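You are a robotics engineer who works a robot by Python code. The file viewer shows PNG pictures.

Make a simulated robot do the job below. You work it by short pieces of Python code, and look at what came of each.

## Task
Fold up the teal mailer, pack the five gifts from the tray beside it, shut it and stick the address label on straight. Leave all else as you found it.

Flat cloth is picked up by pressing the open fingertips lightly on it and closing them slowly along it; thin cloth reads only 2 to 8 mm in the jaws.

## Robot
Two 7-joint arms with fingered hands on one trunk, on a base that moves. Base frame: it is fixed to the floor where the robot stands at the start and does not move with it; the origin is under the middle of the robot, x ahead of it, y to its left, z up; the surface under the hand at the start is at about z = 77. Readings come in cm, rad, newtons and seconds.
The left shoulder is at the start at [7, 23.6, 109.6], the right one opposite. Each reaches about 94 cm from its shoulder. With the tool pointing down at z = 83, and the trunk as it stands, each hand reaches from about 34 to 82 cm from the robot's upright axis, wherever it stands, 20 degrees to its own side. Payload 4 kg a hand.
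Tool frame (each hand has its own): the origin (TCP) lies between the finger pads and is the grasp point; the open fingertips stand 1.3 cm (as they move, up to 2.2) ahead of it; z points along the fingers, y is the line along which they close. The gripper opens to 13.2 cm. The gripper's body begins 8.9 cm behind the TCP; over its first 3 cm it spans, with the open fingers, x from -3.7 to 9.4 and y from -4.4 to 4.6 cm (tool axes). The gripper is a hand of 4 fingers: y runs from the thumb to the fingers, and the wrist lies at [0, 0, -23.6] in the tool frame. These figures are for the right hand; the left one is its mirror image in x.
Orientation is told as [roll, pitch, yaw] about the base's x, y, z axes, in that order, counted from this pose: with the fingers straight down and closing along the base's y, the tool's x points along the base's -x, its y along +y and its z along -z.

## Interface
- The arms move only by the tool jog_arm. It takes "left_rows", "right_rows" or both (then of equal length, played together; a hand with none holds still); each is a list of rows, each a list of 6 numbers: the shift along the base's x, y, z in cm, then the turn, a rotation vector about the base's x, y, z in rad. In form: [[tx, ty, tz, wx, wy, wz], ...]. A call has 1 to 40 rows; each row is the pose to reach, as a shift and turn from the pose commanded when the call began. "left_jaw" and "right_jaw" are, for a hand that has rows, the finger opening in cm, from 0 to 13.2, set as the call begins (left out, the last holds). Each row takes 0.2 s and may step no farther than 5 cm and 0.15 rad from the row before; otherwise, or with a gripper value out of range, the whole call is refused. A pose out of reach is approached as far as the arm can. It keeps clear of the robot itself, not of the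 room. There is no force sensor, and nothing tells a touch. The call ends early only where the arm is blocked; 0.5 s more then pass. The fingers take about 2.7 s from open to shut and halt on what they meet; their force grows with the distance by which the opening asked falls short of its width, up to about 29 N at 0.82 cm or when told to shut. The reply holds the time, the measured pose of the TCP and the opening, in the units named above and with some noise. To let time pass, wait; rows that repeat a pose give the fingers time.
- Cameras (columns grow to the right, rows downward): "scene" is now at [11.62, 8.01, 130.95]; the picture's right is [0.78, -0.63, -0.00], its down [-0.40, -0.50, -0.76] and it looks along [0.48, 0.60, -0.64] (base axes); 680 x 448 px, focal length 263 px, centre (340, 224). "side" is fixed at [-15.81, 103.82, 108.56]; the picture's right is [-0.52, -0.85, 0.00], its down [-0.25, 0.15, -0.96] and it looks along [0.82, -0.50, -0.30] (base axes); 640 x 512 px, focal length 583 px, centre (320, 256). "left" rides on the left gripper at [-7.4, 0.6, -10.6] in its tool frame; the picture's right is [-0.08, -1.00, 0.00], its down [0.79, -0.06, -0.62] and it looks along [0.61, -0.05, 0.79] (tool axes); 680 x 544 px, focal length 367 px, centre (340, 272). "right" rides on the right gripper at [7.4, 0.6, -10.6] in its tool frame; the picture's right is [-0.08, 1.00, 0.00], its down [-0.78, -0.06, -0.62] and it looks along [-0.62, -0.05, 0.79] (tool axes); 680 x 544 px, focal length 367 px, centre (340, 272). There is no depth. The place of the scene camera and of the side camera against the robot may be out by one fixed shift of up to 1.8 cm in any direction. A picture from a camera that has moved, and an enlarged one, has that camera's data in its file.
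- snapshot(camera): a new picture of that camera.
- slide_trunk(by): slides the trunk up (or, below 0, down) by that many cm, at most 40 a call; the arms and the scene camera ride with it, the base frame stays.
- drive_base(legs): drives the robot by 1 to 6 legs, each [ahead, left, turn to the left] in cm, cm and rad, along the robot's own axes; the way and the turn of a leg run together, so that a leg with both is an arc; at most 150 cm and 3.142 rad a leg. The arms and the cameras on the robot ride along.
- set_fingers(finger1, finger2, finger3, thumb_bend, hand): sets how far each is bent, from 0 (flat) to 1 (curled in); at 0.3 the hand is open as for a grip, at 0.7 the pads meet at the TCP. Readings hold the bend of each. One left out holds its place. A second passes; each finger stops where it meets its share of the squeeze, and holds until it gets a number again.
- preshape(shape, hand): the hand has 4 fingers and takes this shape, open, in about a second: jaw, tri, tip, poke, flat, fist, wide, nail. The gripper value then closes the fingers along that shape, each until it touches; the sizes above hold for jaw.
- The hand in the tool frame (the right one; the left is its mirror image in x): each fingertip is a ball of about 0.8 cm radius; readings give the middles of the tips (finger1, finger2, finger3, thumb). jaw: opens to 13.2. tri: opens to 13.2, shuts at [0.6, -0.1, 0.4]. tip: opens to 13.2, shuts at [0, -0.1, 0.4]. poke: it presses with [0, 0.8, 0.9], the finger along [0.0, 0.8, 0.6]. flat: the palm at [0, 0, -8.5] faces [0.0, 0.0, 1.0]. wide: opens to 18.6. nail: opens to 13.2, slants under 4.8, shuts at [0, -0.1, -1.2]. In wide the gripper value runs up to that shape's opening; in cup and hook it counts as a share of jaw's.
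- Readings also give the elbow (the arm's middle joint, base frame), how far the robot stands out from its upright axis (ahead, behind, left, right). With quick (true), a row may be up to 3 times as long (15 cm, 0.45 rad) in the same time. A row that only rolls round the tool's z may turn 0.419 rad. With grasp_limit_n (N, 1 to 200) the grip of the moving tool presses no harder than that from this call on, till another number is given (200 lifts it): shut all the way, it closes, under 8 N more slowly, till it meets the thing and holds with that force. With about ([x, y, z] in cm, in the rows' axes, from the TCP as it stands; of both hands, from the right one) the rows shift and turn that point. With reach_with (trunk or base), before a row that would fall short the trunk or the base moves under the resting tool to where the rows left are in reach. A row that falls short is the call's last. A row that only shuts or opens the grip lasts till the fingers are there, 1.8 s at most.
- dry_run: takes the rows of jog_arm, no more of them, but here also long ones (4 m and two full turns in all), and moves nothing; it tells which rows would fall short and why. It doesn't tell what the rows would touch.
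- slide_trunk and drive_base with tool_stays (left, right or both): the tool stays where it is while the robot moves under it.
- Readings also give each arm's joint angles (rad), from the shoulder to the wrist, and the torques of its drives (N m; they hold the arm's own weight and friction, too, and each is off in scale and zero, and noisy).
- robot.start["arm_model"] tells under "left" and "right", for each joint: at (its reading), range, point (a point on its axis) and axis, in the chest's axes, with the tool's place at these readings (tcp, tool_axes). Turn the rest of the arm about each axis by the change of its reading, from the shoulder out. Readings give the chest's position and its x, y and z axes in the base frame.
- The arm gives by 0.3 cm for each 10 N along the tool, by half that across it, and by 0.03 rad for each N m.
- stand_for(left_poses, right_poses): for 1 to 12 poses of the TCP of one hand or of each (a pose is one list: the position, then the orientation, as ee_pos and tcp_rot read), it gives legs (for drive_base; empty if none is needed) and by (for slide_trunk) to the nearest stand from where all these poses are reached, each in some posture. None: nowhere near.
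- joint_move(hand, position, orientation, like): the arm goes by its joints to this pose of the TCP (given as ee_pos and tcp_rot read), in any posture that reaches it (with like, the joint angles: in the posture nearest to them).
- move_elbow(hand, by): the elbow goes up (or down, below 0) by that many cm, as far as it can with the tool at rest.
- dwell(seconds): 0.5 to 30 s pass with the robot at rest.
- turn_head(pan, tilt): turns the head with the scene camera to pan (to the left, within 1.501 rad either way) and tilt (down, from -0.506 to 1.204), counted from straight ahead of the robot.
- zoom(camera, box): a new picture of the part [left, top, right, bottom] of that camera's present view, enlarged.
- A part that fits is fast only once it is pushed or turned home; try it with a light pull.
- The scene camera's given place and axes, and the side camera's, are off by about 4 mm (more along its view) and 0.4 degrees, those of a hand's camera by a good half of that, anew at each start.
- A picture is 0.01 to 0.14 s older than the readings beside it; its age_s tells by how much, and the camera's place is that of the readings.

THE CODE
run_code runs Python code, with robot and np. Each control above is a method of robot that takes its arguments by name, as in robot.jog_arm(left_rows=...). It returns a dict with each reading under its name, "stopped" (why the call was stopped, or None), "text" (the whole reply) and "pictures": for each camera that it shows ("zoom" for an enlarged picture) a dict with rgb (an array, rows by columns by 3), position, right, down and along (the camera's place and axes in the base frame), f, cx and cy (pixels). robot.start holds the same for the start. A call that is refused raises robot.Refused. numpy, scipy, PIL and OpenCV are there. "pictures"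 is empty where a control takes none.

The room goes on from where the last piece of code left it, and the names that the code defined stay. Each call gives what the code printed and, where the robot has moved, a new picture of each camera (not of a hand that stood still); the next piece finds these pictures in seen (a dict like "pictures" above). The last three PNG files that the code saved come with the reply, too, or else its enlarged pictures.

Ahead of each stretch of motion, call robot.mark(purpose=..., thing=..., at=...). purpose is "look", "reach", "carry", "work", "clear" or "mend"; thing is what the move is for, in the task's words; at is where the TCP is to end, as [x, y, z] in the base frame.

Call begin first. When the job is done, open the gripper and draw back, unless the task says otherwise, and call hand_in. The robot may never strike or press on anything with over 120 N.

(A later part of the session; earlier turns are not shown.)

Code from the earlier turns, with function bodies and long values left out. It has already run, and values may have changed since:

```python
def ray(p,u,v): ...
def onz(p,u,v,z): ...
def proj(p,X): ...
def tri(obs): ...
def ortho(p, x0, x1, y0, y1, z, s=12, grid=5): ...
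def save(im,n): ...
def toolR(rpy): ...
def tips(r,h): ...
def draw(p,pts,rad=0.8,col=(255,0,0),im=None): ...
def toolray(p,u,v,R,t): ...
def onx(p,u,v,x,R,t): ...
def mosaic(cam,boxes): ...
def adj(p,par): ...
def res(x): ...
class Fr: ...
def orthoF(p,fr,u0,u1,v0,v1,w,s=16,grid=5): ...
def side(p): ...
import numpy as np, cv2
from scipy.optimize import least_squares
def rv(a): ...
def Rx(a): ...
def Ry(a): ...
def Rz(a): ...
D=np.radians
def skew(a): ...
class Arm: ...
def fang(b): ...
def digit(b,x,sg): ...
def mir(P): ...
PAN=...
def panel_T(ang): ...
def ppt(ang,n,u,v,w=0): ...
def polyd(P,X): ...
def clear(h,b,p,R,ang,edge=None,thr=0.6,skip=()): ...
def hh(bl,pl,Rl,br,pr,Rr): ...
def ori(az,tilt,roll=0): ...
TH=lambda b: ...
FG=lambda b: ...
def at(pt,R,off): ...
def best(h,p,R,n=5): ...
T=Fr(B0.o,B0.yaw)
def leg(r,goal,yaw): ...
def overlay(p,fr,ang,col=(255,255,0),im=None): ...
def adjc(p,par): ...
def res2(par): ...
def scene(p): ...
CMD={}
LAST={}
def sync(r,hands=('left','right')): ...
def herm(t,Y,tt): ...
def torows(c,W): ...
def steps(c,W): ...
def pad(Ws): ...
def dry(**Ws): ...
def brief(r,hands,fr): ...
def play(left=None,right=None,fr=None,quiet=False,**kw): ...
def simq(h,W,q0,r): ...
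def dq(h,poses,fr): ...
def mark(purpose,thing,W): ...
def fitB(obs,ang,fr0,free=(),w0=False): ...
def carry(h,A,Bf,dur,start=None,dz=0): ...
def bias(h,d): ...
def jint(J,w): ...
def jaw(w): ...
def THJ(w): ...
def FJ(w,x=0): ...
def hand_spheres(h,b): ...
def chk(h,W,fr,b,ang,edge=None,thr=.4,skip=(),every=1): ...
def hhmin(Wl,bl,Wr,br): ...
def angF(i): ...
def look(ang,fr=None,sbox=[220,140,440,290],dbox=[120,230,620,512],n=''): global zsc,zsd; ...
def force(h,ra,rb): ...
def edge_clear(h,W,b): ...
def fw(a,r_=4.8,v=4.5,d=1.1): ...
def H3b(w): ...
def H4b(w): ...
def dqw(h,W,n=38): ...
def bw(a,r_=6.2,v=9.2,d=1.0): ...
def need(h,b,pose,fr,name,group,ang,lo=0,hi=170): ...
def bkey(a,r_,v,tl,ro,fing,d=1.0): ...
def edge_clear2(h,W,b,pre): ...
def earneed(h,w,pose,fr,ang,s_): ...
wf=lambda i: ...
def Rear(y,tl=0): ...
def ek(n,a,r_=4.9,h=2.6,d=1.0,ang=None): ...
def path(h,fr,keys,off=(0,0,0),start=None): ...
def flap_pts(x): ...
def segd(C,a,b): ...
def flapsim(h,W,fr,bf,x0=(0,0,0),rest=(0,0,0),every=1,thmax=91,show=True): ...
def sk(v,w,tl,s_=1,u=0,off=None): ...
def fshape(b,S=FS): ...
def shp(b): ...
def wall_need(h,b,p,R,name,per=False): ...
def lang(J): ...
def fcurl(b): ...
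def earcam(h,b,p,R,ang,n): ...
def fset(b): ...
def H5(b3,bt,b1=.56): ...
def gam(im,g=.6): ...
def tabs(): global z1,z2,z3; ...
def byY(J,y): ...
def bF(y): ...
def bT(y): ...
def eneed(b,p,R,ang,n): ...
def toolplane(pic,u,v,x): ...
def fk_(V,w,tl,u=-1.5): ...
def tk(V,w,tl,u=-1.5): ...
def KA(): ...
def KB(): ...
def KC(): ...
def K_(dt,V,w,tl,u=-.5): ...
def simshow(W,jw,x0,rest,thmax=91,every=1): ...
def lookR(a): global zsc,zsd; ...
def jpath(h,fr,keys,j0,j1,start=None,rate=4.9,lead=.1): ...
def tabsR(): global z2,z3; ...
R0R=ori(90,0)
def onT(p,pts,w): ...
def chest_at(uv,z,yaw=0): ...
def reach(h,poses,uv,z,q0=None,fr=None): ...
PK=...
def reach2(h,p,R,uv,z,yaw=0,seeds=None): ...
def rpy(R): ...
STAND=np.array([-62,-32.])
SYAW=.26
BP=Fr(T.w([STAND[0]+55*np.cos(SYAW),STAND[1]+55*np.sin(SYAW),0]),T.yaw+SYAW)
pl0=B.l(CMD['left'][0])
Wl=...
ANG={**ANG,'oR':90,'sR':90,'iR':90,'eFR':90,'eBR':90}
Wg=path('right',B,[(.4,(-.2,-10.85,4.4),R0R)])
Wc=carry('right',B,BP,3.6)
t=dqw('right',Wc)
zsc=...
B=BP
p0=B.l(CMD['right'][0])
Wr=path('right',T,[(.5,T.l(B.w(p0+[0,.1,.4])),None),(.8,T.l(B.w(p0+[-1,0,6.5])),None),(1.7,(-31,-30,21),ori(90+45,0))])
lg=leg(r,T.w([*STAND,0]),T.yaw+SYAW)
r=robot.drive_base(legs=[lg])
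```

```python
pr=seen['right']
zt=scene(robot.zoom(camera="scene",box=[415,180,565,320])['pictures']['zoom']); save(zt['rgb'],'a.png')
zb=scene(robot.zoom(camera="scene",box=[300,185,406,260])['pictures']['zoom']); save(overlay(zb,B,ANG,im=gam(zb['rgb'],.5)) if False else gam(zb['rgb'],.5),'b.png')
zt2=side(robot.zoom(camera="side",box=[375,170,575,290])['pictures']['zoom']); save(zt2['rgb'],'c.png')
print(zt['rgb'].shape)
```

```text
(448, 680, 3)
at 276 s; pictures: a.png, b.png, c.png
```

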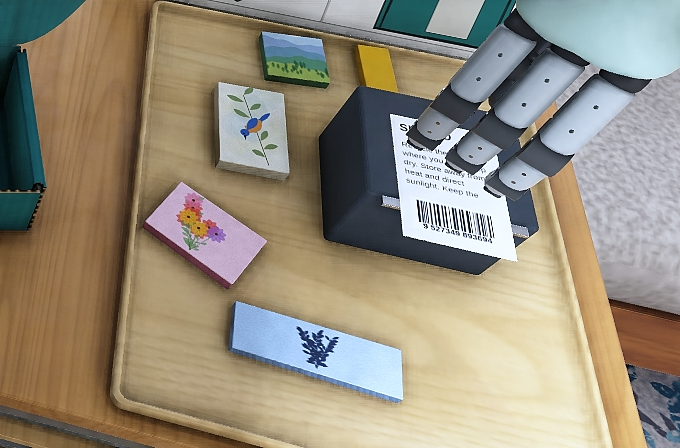

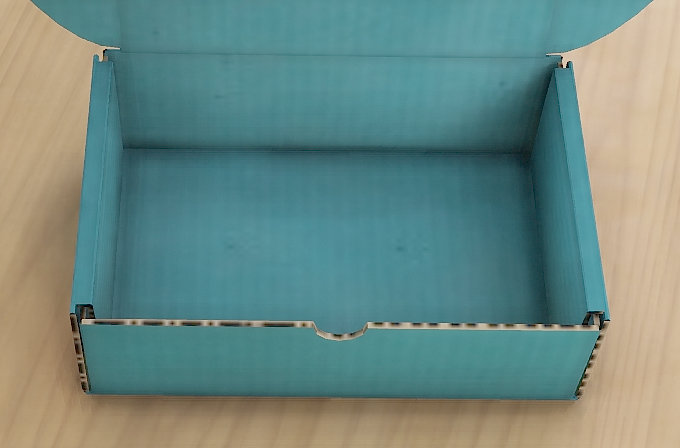

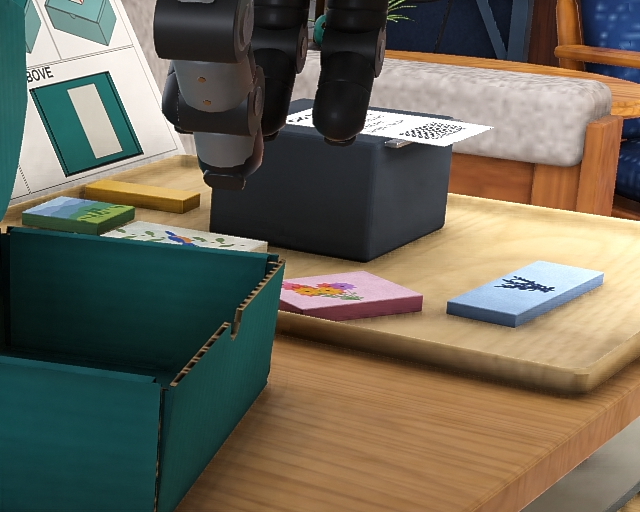

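```python
zr1=robot.zoom(camera='right',box=[60,150,340,320])['pictures']['zoom']; save(zr1['rgb'],'a.png')
zr2=robot.zoom(camera='right',box=[300,0,520,270])['pictures']['zoom']; save(zr2['rgb'],'b.png')
zr3=robot.zoom(camera='right',box=[30,0,340,250])['pictures']['zoom']; save(zr3['rgb'],'c.png')
```

```text
at 276 s; pictures: a.png, b.png, c.png
```

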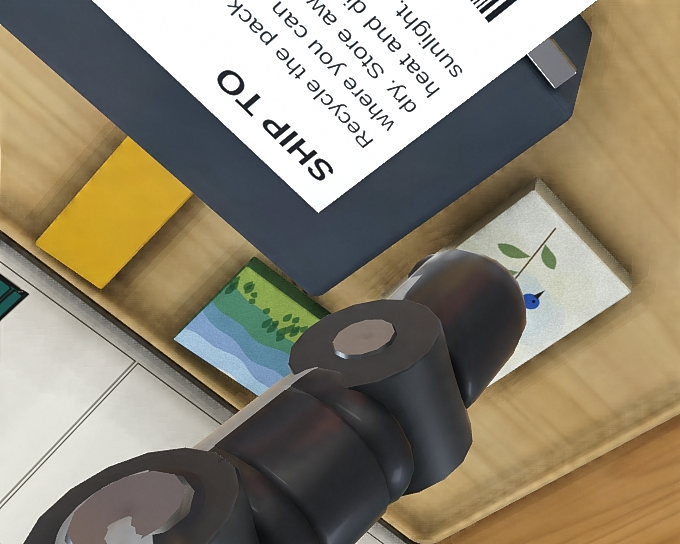

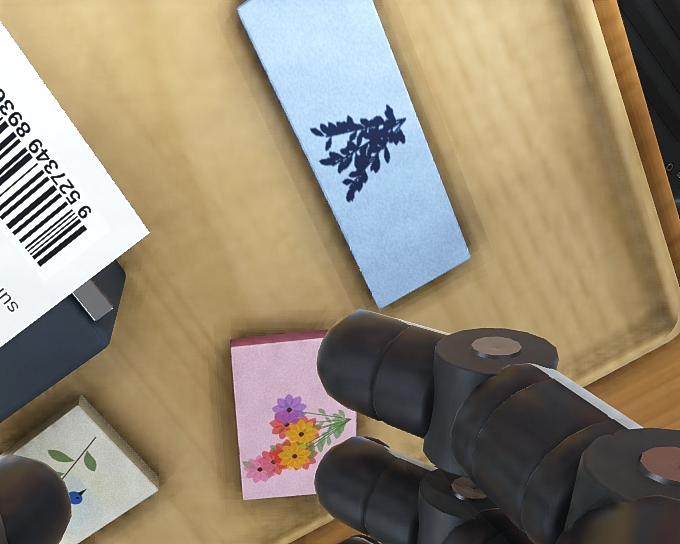

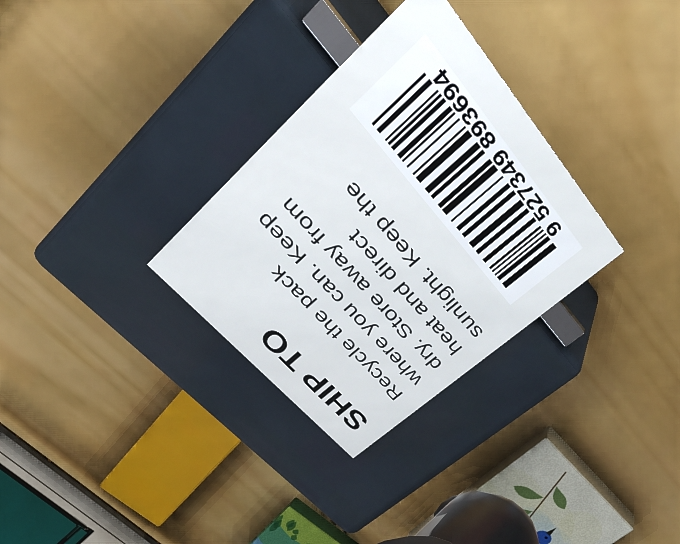

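```python
CS={'BL':(1,1),'BR':(1,-1),'FR':(-1,-1),'FL':(-1,1)}
def fitG(obs,x0,fr=None):
    fr=fr or T
    def f(x):
        o=[]
        for p,c,u,v in obs:
            a,b=CS[c]; X=fr.w(np.r_[x[:2]+Rz(x[2])[:2,:2]@[a*x[3]/2,b*x[4]/2],x[5]]); oo,d=ray(p,u,v)
            o+=list(np.cross(X-oo,d)*(2 if np.linalg.norm(oo-X)<50 else 1))
        return np.array(o)
    s=least_squares(f,x0); return s.x,np.linalg.norm(s.fun.reshape(-1,3),axis=1).round(2)
OB={'blue':([(zt,'BL',236,302),(zt,'BR',402,350),(zt,'FR',403,400),(zt,'FL',231,347),(zt2,'BL',447,302),(zt2,'FL',515,315),(zt2,'FR',603,272),(zt2,'BR',540,261),(zr2,'BL',381,308),(zr2,'FL',471,257),(zr2,'BR',238,8)],[-17,-53,0,4,12,1]),
'pink':([(zt,'BL',181,181),(zt,'BR',267,241),(zt,'FR',231,284),(zt,'FL',145,222),(zt2,'BR',363,271),(zt2,'FR',423,296),(zt2,'FL',333,307),(zr2,'BL',244,500),(zr2,'BR',231,347)],[-10,-44,-.5,5.6,7.9,1.6]),
'bird':([(zt,'BL',219,82),(zt,'BR',284,93),(zt,'FR',289,174),(zt,'FL',220,160),(zr1,'FR',536,189),(zr1,'FL',630,291),(zt2,'BR',138,222),(zt2,'FR',267,242)],[2,-48,0,9,5.6,1.6]),
'land':([(zt,'BL',262,32),(zt,'BR',323,39),(zt,'FR',329,82),(zt,'FL',267,76),(zr1,'BR',174,339),(zr1,'FR',246,266),(zt2,'BL',23,211),(zt2,'BR',62,196),(zt2,'FR',135,206),(zt2,'FL',98,222)],[11,-52,0,5.5,5.5,1.6]),
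'yel':([(zt,'BL',358,44),(zt,'BR',387,48),(zr1,'BR',37,242),(zr1,'BL',102,290),(zt2,'BL',84,185),(zt2,'BR',100,180),(zt2,'FR',200,193),(zt2,'FL',185,198)],[11,-59,0,8,2.7,1.6]),
'label':([(zt,'BL',390,114),(zt,'FL',403,236),(zt,'FR',517,262),(zr3,'BL',355,458),(zr3,'BR',147,264),(zr3,'FL',624,250),(zt2,'FL',442,146),(zt2,'FR',494,128)],[-5,-60,0,11,7.6,8])}
G={}
for n,(o_,x0) in OB.items():
    x,res=fitG(o_,x0); G[n]=x; print(n,x[:2].round(2),round(np.degrees(x[2]),1),x[3:].round(2),res)
for n,(u,vt,vb) in {'blue':(515,315,327),'pink':(423,296,311),'land':(98,222,236),'yel':(185,198,213)}.items():
    c={'blue':'FL','pink':'FR','land':'FL','yel':'FL'}[n];a,b=CS[c];x=G[n];X=T.w(np.r_[x[:2]+Rz(x[2])[:2,:2]@[a*x[3]/2,b*x[4]/2],x[5]]);P=proj(zt2,np.array([X,X-[0,0,1]]));print(n,'thick',round((vb-vt)/(P[1,1]-P[0,1]),2))
obs=[(zb,80,320,'front',(-13.3,10.5,0)),(zb,599,326,'front',(-13.3,-10.5,0)),(zb,107,51,'back',(13.3,10.5,0)),(zb,561,57,'back',(13.3,-10.5,0)),(zb,85,394,'base',(-7.1,10.95,0)),(zb,578,400,'base',(-7.1,-10.95,0)),(zb,122,150,'base',(6.75,10.0,.15)),(zb,531,155,'base',(6.75,-10.0,.15))]
B,ANG=fitB(obs,ANG,B,free=('front','back'))
```

```text
blue [-17.64 -52.59] -3.9 [ 3.94 11.93  1.21] [0.42 0.48 0.47 0.33 0.13 0.06 0.01 0.16 0.22 0.31 0.49]
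pink [-10.14 -44.32] -27.7 [5.99 7.65 1.69] [0.06 0.46 0.15 0.32 0.32 0.45 0.89 0.46 0.12]
bird [  2.   -47.98] 0.6 [8.88 5.58 1.73] [0.14 0.2  0.34 0.26 0.22 0.15 0.26 0.1 ]
land [ 11.74 -51.94] 5.4 [5.45 5.25 1.48] [0.16 0.53 0.3  0.24 0.24 0.18 0.18 0.1  0.07 0.15]
yel [ 11.23 -59.07] 3.7 [7.44 2.69 1.6 ] [0.51 0.47 0.15 0.23 0.12 0.32 0.12 0.09]
label [ -5.12 -59.65] 0.2 [11.35  7.54  8.08] [0.46 0.37 0.5  0.16 0.19 0.35 0.23 0.25]
blue thick 0.68
pink thick 0.87
land thick 0.93
yel thick 1.03
fit [ -8.96 -18.45   0.  ] 14.69 {'front': 87.2, 'back': 84.5, 'lid': 0.7, 'eBL': 90, 'eFL': 90, 'eFR': 90, 'eBR': 90, 'oL': 90, 'sL': 90, 'iL': 90, 'oR': 90, 'sR': 90, 'iR': 90} res [0.13 0.07 0.05 0.07 0.07 0.11 0.12 0.08]
at 276 s; pictures: none, as the robot has not moved
```

```python
def sdbox(X,lo,hi):
    q=np.maximum(np.array(lo)-X,X-np.array(hi)); return np.linalg.norm(np.maximum(q,0),axis=1)+np.minimum(q.max(1),0)
print('disp',onT(zt,[(324,238),(320,137),(480,275)],.6).tolist(),onT(zr3,[(35,254),(355,533)],7.9).tolist())
def env(h,W,b,label=True):
    out={}
    for i,(p,R) in enumerate(W):
        S,N=hand_spheres(h,b); m=1 if h=='right' else -1
        S=np.vstack([S,[-4.6*m,0,-14,1.7],[-4.6*m,0,-16,1.7],[0,0,-24,6.]]); N=N+['dk','dk','wr']
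        Xw=S[:,:3]@R.T+p; X=T.l(Xw)
        D_={'disp':sdbox(X,(-8,-66.6,0),(3.2,-53.9,8.1)),'card':np.hypot(np.maximum(X[:,1]+37.5,0),np.maximum((17.3+.25*X[:,2]-X[:,0])*.97,0))}
        if label: D_['label']=sdbox(X,(-11,-63.6,7.9),(-7,-55.7,8.2))
        Y=B.l(Xw)
        for n,(Rp,t) in panel_T(ANG).items():
            if n in('front','back','lid','tuck','dL','dR','iL','iR','oL','oR'): D_[n]=polyd(PAN[n][3],(Y-t)@Rp)-.15
        for n,d in D_.items():
            d=d-S[:,3]; k=d.argmin()
            if d[k]<out.get(n,(2.0,))[0]: out[n]=(round(float(d[k]),2),N[k],i)
    return out
def Ry_(y): return ori(90+y,0)
x=G['land']
Wr=path('right',T,[(1.5,(7.5,-51.5,14),Ry_(20)),(1.0,(x[0],x[1],7.0),Ry_(np.degrees(x[2])))])
Wd=path('right',T,[(1.0,(x[0],x[1],1.95),None)],start=Wr[-1])
print(env('right',Wr+Wd,7.0),dqw('right',Wr+Wd))
```

```text
disp [[-7.5, -54.2, 0.6], [3.2, -54.4, 0.6], [-7.6, -66.2, 0.6]] [[3.0, -65.3, 7.9], [3.0, -53.7, 7.9]]
{} ('every row is in reach', 1)
at 276 s; pictures: scene, side
```

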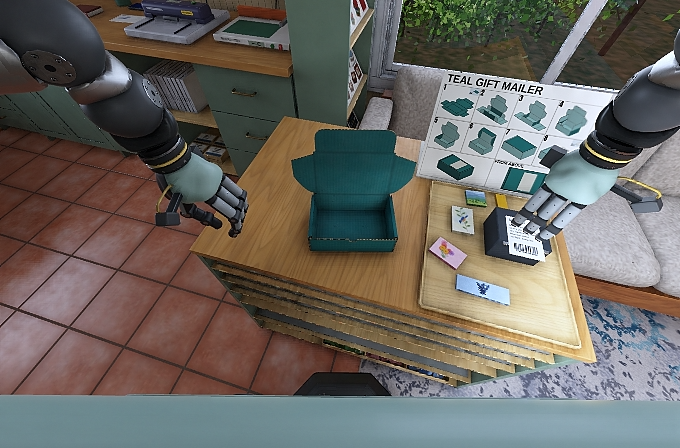

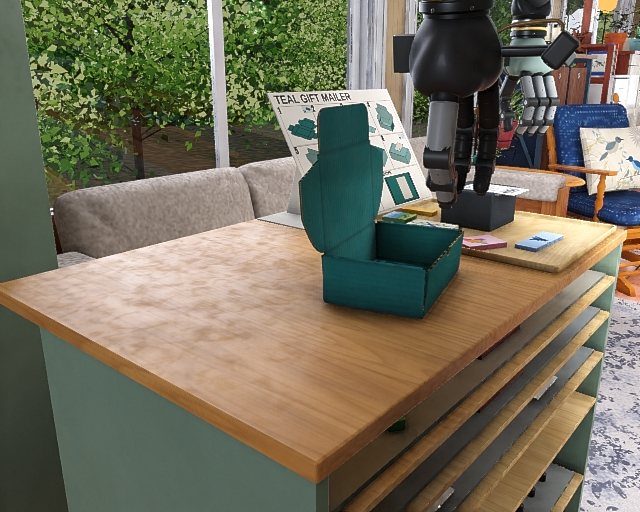

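```python
mark('reach','landscape gift',Wd)
r=play(right=Wr,fr=T,right_jaw=7.0)
def gpoly(x,w=None): return T.w(np.array([np.r_[x[:2]+Rz(x[2])[:2,:2]@[a*x[3]/2,b*x[4]/2],x[5] if w is None else w] for a,b in CS.values()]))
def gshow(pic,names,fn='a.png'):
    im=np.ascontiguousarray(pic['rgb']).copy()
    for n in names: cv2.polylines(im,[(proj(pic,gpoly(G[n]))*16-8).astype(np.int32)],True,(255,0,0),1,cv2.LINE_AA,4)
    save(im,fn)
pr=robot.snapshot(camera='right')['pictures']['right']; gshow(pr,['land','bird','yel'])
```

```text
clock 279.1
right tcp [ 11.42 -52.1    7.06] err [-0.32 -0.16  0.06] rot err [ 0.05  0.06 -0.08] w 6.9 [0.49, 0.49, 0.49, 0.49]
   tips [[8.68, -48.18, 6.56], [11.04, -47.89, 6.55], [13.28, -47.59, 6.46], [11.77, -56.47, 6.69]] 
   q [1.733, 0.567, -2.25, 0.911, -1.154, 0.48, 0.565] tq [21.8, -1.37, 3.65, -6.18, -0.25, 0.35, 0.0]
at 279 s; pictures: scene, right, side, a.png
```

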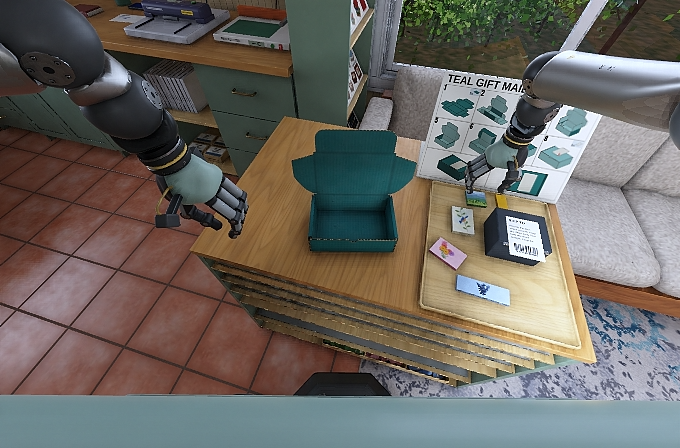

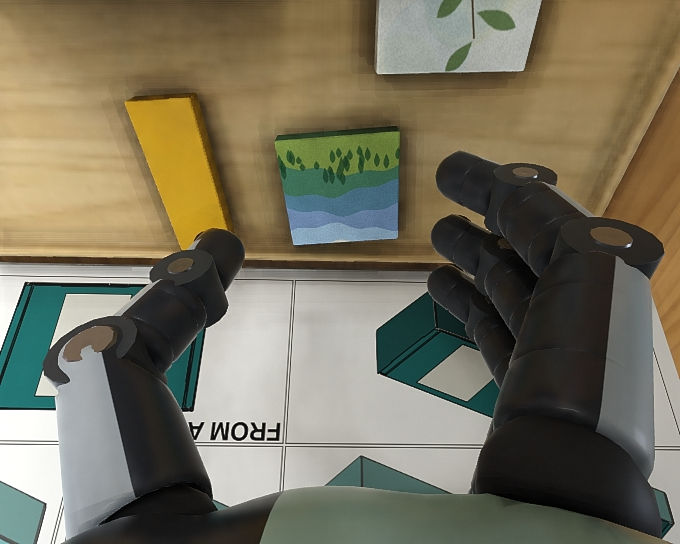

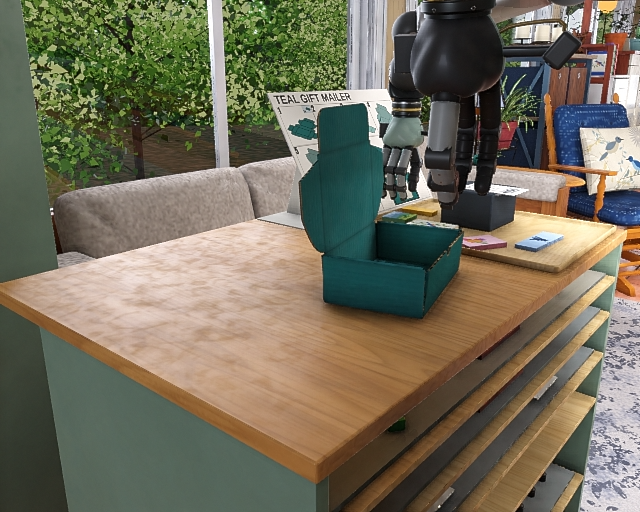

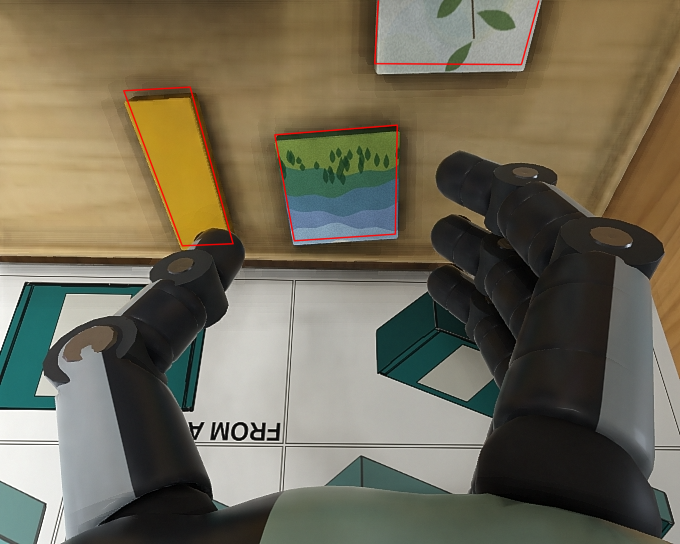

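```python
OB['land'][0].extend([(pr,'FR',276,142),(pr,'FL',400,132),(pr,'BL',398,239),(pr,'BR',293,245)])
OB['yel'][0].extend([(pr,'FR',126,101),(pr,'FL',191,97)]); OB['bird'][0].extend([(pr,'BR',378,73),(pr,'BL',524,71)])
for n in('land','yel','bird'):
    x,res=fitG(*OB[n]); G[n]=x; print(n,x[:2].round(2),round(np.degrees(x[2]),1),x[3:].round(2),res)
    x2,res=fitG([o for o in OB[n][0] if o[0] is pr or o[0] is zr1],x); print('   hand only',x2[:2].round(2),round(np.degrees(x2[2]),1),x2[3:].round(2))
CMD['right']=(np.array(r['right_ee_pos']),CMD['right'][1])
YB=np.degrees(B.yaw-T.yaw)
def tb(u,v,w): return T.l(B.w([u,v,w]))
def place_path(pick,y0,uvw,yb,via=None,start=None):
    y1=YB+yb; p=np.array(pick)
    ks=[(.7,p+[0,0,5.5],Ry_(y0))]
    if via is not None: ks.append((1.3,via,Ry_(y0+.5*(y1-y0))))
    ks+=[(1.4,tb(uvw[0],uvw[1]-.5,11.5),Ry_(y1)),(.9,tb(uvw[0],uvw[1],uvw[2]+2.0),Ry_(y1)),(.6,tb(*uvw),Ry_(y1))]
    return path('right',T,ks,start=start)
x=G['land']; y0=np.degrees(x[2]); pk=(x[0]+.1,x[1],1.95)
Wd=path('right',T,[(1.0,pk,Ry_(y0))])
Wp=place_path(pk,y0,(-.25,-5.9,1.78),90,via=tb(0,-23,13),start=Wd[-1])
print(len(Wp),env('right',Wd+Wp,6.6),dqw('right',Wd+Wp))
```

```text
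land [ 11.91 -51.9 ] 5.0 [5.43 5.36 1.47] [0.31 0.53 0.36 0.42 0.34 0.21 0.12 0.14 0.14 0.14 0.28 0.2  0.28 0.23]
   hand only [ 12.03 -51.83] 4.9 [5.46 5.38 1.37]
yel [ 11.4  -59.11] 4.5 [7.15 2.69 1.58] [0.51 0.47 0.18 0.26 0.12 0.29 0.23 0.3  0.11 0.13]
   hand only [ 11.14 -58.96] 3.4 [6.72 2.66 2.02]
bird [  2.1  -47.93] 1.1 [9.08 5.6  1.73] [0.31 0.34 0.35 0.25 0.2  0.14 0.23 0.1  0.21 0.14]
   hand only [  2.06 -47.97] 1.3 [9.18 5.49 2.06]
32 {'lid': (0.53, 'thm', 35), 'dR': (1.77, 'thm', 23), 'iR': (0.65, 'f1d', 36), 'front': (0.71, 'f1m', 35), 'oR': (1.3, 'f1d', 31), 'back': (0.52, 'thm', 36)} ('every row is in reach', 1)
at 279 s; pictures: scene, side
```

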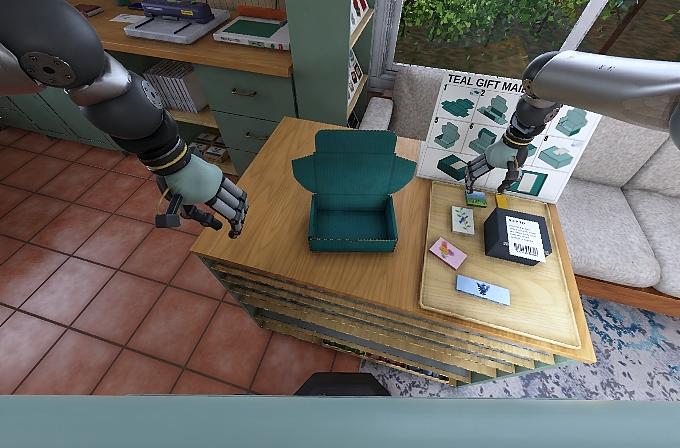

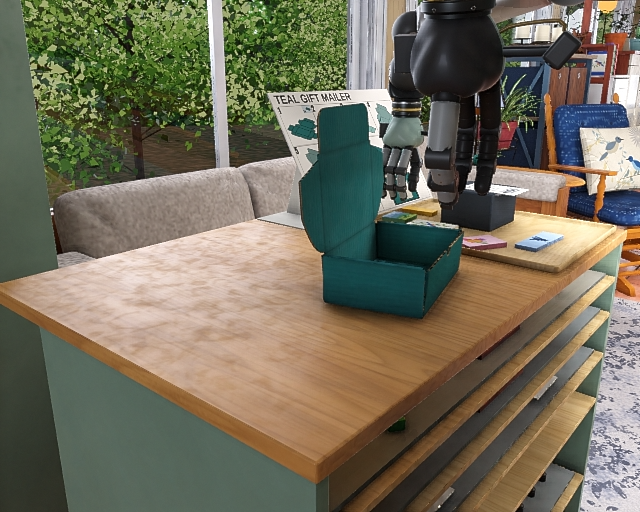

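```python
r=play(right=Wd,fr=T)
r=play(right=[Wd[-1]],fr=T,right_jaw=0,grasp_limit_n=12); print(r['right_fingertips'])
```

```text
clock 280.8
right tcp [ 12.19 -51.59   2.15] err [0.18 0.31 0.2 ] rot err [-0.01  0.17 -0.05] w 6.9 [0.49, 0.49, 0.49, 0.49]
   tips [[9.47, -47.66, 1.65], [11.84, -47.38, 1.64], [14.08, -47.09, 1.54], [12.5, -55.97, 1.78]] 
   q [1.588, 0.515, -2.171, 0.756, -1.138, 0.449, 0.51] tq [21.02, -0.48, 2.49, -5.31, -0.16, 0.35, 0.04]
clock 282.1
right tcp [ 12.05 -51.6    1.91] err [ 0.04  0.3  -0.04] rot err [0.16 0.13 0.  ] w 5.44 [0.54, 0.54, 0.54, 0.53]
   tips [[9.5, -48.4, 1.27], [11.8, -48.01, 1.4], [14.02, -48.01, 1.32], [12.39, -55.42, 1.52]] 
   q [1.588, 0.515, -2.171, 0.756, -1.138, 0.45, 0.508] tq [20.58, 1.31, 1.69, -5.74, -0.68, -0.21, 0.04]
[[2.26, 3.4, 0.65], [-0.06, 3.59, 0.52], [-2.27, 3.4, 0.6], [-0.01, -3.84, 0.38]]
at 282 s; pictures: scene, right, side
```

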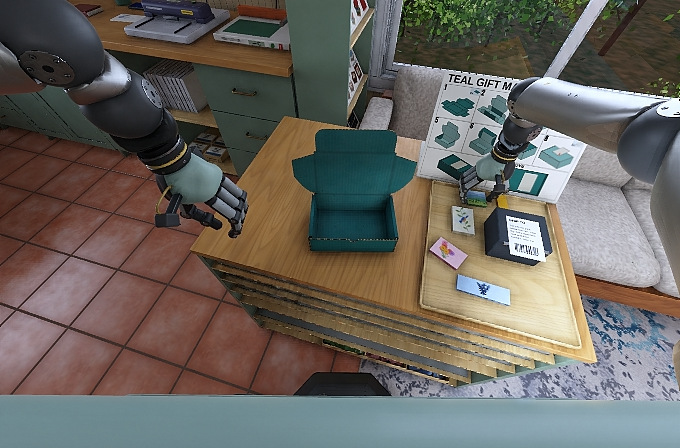

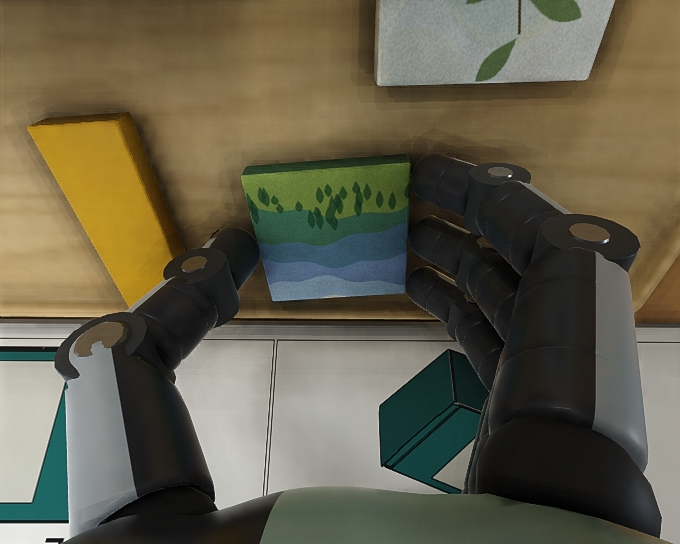

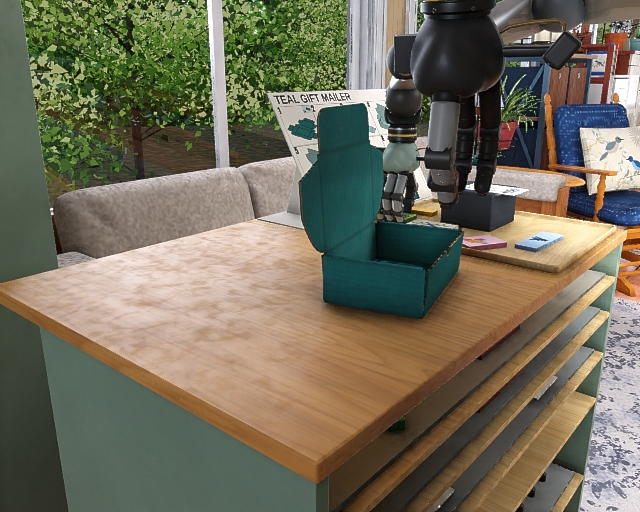

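```python
def carry_path(pick,y0,uv,yb,via=None,h=11.5,start=None):
    y1=YB+yb; p=np.array(pick); ks=[(.7,p+[0,0,5.5],Ry_(y0+.06*(y1-y0)))]
    if via is not None: ks.append((1.3,via,Ry_(y0+.55*(y1-y0))))
    ks+=[(1.2,tb(uv[0],uv[1]-1.0,h),Ry_(y1-.03*(y1-y0))),(.5,tb(uv[0],uv[1],h-2.2),Ry_(y1))]
    return path('right',T,ks,start=start)
Wp=carry_path(pk,y0,(-.25,-5.9),90,via=tb(0,-23,13),h=12)
print(len(Wp),env('right',Wp,5.4))
robot.mark(purpose='carry',thing='landscape gift',at=[float(v) for v in B.w([-.25,-5.9,1.75])])
r=play(right=Wp,fr=B)
pr=robot.snapshot(camera='right')['pictures']['right']; save(overlay(pr,B,ANG,im=gam(pr['rgb'],.7)),'a.png')
```

```text
21 {'lid': (1.22, 'thm', 20), 'dR': (1.73, 'thm', 15)}
clock 287.2
right tcp [ 0.13 -6.13  9.55] err [ 0.38 -0.23 -0.25] rot err [-0.23  0.17 -0.09] w 0.01 [0.74, 0.7, 0.74, 0.72]
   tips [[0.31, -8.4, 9.44], [-0.57, -6.18, 8.94], [0.33, -3.8, 9.31], [0.73, -6.17, 9.27]] 
   q [1.876, 0.307, -2.086, 1.621, -1.121, 0.274, -0.262] tq [19.31, 0.87, 6.14, -4.15, -0.28, 0.21, 0.01]
at 287 s; pictures: scene, right, side, a.png
```

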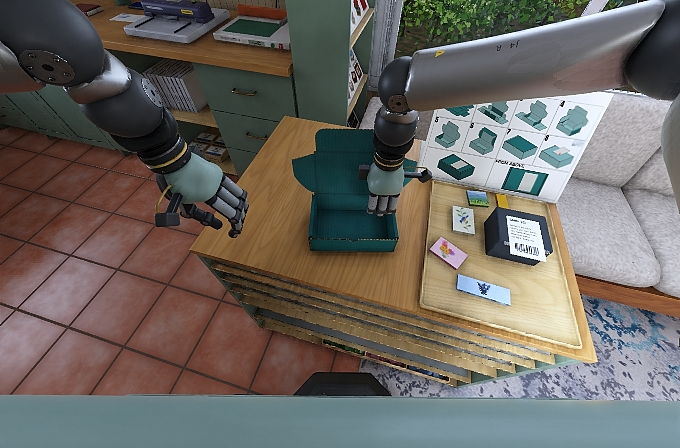

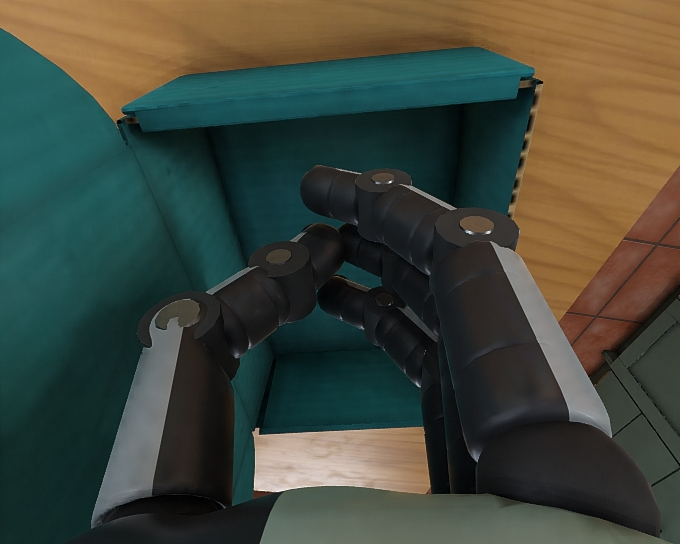

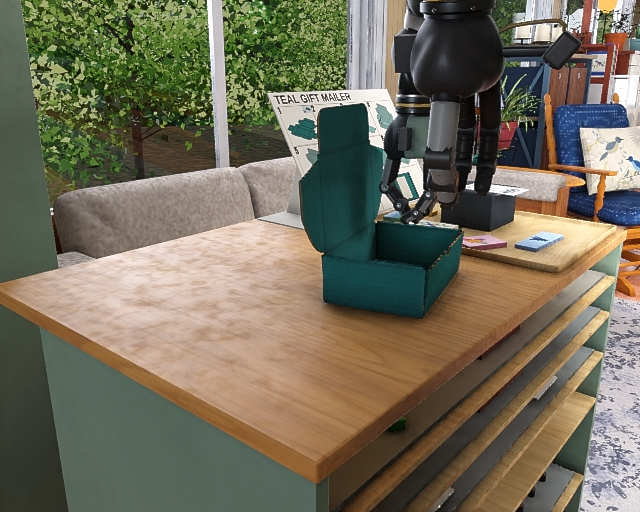

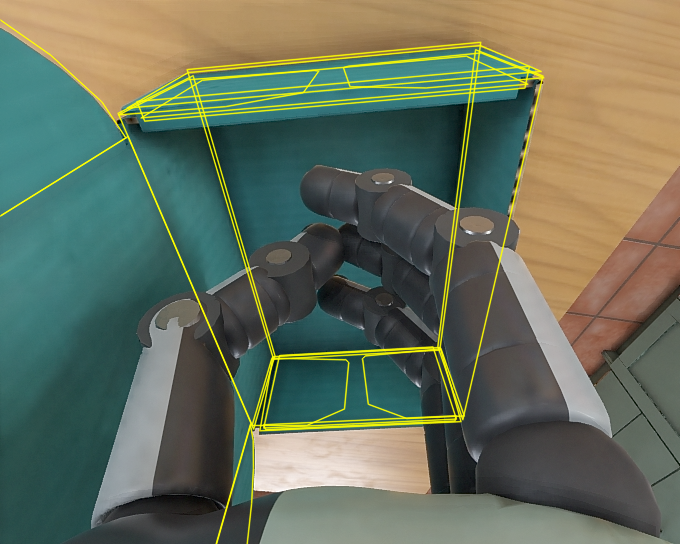

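```python
zt=scene(robot.zoom(camera="scene",box=[440,175,520,245])['pictures']['zoom']); gshow(zt,['land','bird','yel'],'a.png')
zt2=side(robot.zoom(camera="side",box=[375,190,455,250])['pictures']['zoom']); gshow(zt2,['land','bird','yel'],'b.png')
```

```text
at 287 s; pictures: a.png, b.png
```

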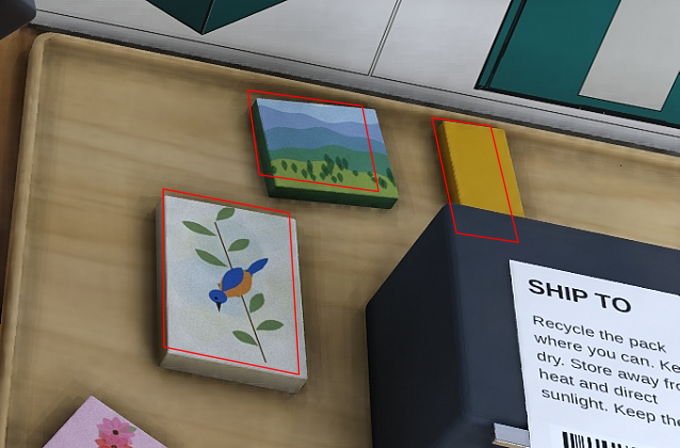

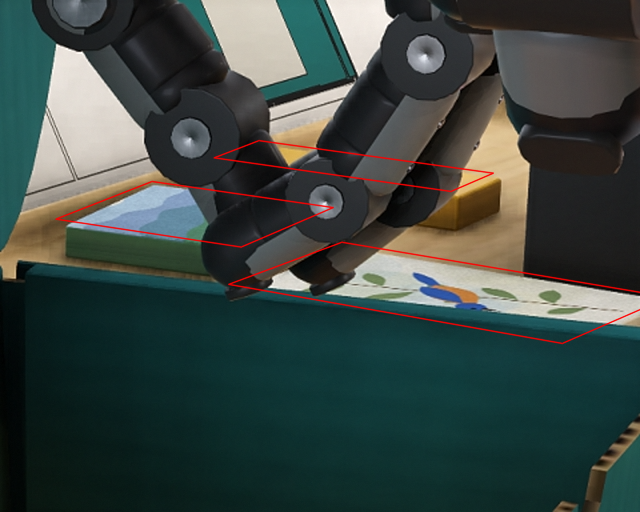

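```python
x=G['land']; x[:2]=[11.75,-52.0]; x[5]=1.35
def Rg(y): return Rz(D(y))@Rx(D(1.0))@ori(90,0)
print(Rg(0)@np.array([0,4,.55]),Rg(0)@np.array([0,-4,.38]))
def back_path(pick,y0,via,h=12,hover=6.0):
    p=B.l(CMD['right'][0]); yc=np.degrees(np.arctan2(*(T.R.T@CMD['right'][1])[1::-1,1]))-90; yc=(yc+180)%360-180
    ks=[]
    if p[2]<8: ks.append((.9,tb(p[0],p[1],9.3),Ry_(yc)))
    ks.append((.5,tb(p[0]-.2,p[1]-2.5,h),Ry_(yc+.06*(y0-yc))))
    if via is not None: ks.append((1.2,via,Ry_(yc+.5*(y0-yc))))
    ks+=[(1.3,(pick[0]-.5,pick[1]+.5,hover+4.5),Rg(yc+.96*(y0-yc))),(.7,(pick[0],pick[1],hover),Rg(y0))]
    return path('right',T,ks)
Wb=back_path(x[:2],5,tb(0,-23,13)); print(len(Wb),env('right',Wb,7.0),dqw('right',Wb))
robot.mark(purpose='mend',thing='landscape gift',at=[float(v) for v in T.w([x[0],x[1],1.6])])
r=play(right=Wb,fr=T,right_jaw=7.0)
pr=robot.snapshot(camera='right')['pictures']['right']; gshow(pr,['land','bird','yel'])
```

```text
[ 0.    4.01 -0.48] [ 0.   -3.99 -0.45]
20 {'lid': (1.29, 'thm', 0), 'dR': (1.67, 'thm', 2)} ('every row is in reach', 1)
clock 291.6
right tcp [ 12.12 -51.92   5.64] err [ 0.37  0.08 -0.36] rot err [-0.21  0.1  -0.15] w 6.98 [0.49, 0.49, 0.49, 0.49]
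   tips [[9.5, -47.8, 5.21], [11.79, -47.7, 5.18], [14.02, -47.55, 5.15], [12.5, -56.4, 5.19]] 
   q [1.656, 0.555, -2.143, 0.808, -1.206, 0.44, 0.489] tq [22.58, -0.59, 3.43, -5.32, -0.42, 0.35, 0.02]
at 292 s; pictures: scene, right, side, a.png
```

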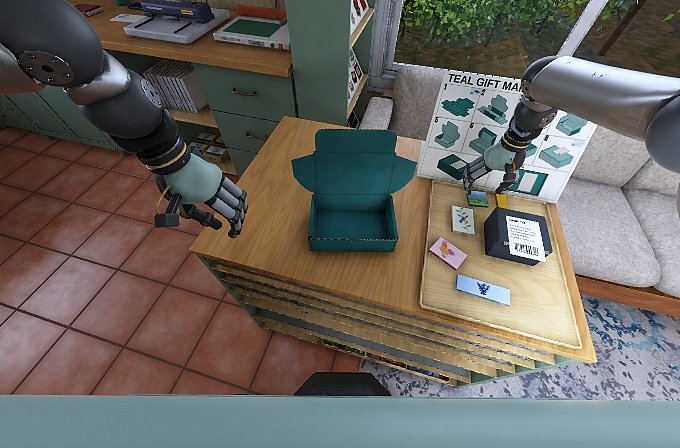

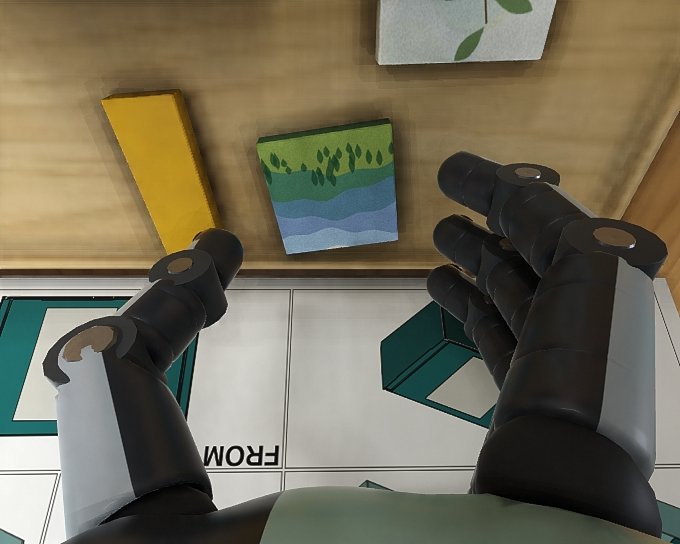

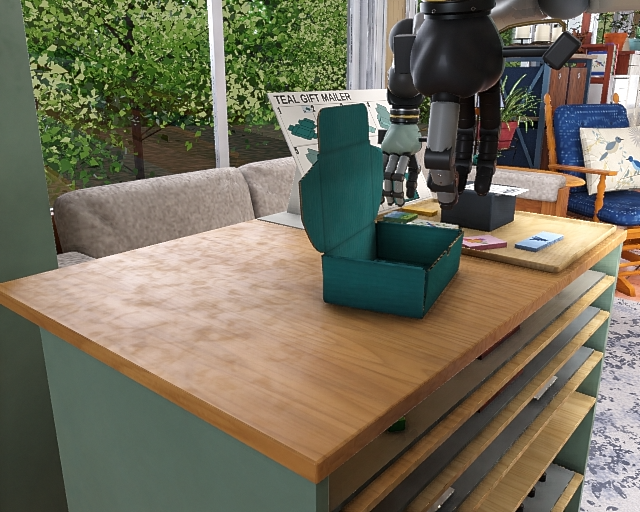

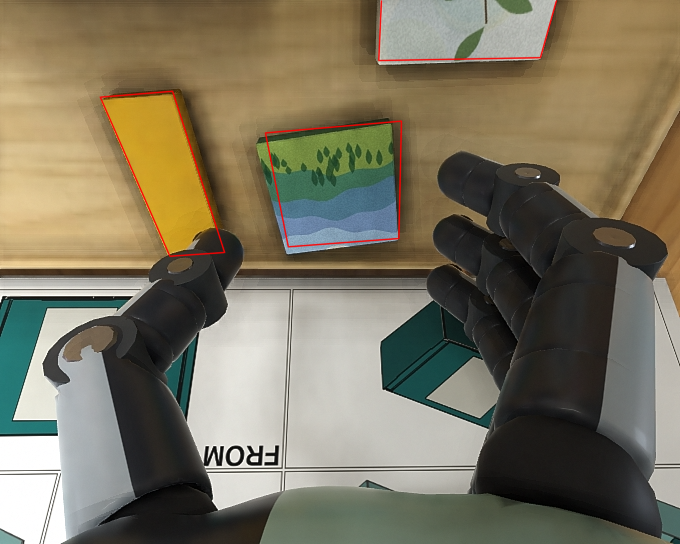

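```python
import inspect
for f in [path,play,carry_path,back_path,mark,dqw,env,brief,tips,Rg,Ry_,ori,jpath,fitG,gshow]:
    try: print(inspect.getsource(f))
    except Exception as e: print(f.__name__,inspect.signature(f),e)
print(G)
pr=robot.snapshot(camera='right')['pictures']['right']
ps=robot.snapshot(camera='scene')['pictures']['scene']
save(pr['rgb'],'a.png'); save(ps['rgb'],'b.png')
```

```text
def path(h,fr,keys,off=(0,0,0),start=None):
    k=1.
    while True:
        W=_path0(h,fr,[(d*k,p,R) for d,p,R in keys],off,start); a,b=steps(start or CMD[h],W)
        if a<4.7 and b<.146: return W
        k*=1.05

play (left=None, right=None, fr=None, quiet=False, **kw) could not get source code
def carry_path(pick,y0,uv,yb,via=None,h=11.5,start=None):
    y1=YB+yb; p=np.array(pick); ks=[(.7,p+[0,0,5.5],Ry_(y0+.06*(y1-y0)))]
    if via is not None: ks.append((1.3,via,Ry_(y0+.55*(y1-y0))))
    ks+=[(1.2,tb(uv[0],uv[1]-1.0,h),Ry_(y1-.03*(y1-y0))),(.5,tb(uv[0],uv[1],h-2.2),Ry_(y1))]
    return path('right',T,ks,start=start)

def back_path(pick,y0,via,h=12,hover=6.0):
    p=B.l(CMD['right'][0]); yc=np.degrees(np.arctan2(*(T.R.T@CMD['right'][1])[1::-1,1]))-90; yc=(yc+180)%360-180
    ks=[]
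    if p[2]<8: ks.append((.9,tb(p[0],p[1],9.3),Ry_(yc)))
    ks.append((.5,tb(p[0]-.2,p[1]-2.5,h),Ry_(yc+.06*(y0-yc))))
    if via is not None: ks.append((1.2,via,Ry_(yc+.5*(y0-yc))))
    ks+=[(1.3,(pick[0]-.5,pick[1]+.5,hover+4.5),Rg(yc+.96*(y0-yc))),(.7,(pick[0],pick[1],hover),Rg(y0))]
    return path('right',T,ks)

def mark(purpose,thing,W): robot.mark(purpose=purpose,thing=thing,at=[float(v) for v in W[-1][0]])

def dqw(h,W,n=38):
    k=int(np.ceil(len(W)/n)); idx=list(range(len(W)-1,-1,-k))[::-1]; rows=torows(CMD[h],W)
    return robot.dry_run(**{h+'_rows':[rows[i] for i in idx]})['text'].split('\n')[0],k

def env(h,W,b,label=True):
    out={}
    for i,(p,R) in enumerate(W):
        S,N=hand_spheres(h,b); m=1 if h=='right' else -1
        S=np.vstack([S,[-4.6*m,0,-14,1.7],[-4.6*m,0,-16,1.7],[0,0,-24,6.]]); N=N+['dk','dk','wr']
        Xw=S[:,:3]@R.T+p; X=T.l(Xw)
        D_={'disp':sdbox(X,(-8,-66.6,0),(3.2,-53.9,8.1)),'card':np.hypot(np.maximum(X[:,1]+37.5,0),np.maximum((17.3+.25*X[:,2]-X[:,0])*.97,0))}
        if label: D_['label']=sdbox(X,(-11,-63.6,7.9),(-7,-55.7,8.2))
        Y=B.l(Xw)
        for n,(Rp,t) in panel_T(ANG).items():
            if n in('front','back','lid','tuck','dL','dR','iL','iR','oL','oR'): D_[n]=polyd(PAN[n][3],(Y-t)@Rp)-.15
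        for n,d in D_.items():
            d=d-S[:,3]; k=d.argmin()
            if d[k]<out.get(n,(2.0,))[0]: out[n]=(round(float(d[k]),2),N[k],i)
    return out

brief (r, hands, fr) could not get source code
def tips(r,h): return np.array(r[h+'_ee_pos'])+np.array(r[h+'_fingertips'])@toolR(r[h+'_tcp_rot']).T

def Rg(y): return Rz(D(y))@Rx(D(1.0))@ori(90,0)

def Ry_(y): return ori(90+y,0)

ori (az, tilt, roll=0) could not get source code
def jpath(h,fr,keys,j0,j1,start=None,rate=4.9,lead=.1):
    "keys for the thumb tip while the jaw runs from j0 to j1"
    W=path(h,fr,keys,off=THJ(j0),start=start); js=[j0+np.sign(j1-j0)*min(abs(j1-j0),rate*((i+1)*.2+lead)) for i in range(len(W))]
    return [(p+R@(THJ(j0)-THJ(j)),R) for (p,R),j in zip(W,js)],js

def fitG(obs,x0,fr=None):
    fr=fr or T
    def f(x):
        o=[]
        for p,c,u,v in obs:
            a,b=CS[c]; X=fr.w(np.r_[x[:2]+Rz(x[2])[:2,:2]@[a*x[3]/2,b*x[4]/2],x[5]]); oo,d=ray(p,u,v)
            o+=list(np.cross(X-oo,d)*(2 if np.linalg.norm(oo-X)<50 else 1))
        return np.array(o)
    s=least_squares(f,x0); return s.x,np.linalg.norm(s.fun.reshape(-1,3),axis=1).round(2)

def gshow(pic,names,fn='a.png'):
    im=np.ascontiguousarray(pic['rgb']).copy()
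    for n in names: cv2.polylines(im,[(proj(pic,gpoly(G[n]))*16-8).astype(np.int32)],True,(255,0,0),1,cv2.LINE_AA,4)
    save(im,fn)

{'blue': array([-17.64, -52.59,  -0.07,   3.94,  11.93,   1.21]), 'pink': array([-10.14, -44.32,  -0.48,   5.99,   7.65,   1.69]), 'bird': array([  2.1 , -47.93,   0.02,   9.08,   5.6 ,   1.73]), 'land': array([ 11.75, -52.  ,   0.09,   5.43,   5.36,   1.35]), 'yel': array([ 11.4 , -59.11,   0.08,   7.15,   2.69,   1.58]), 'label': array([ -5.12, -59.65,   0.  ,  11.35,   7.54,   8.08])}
at 292 s; pictures: a.png, b.png
```

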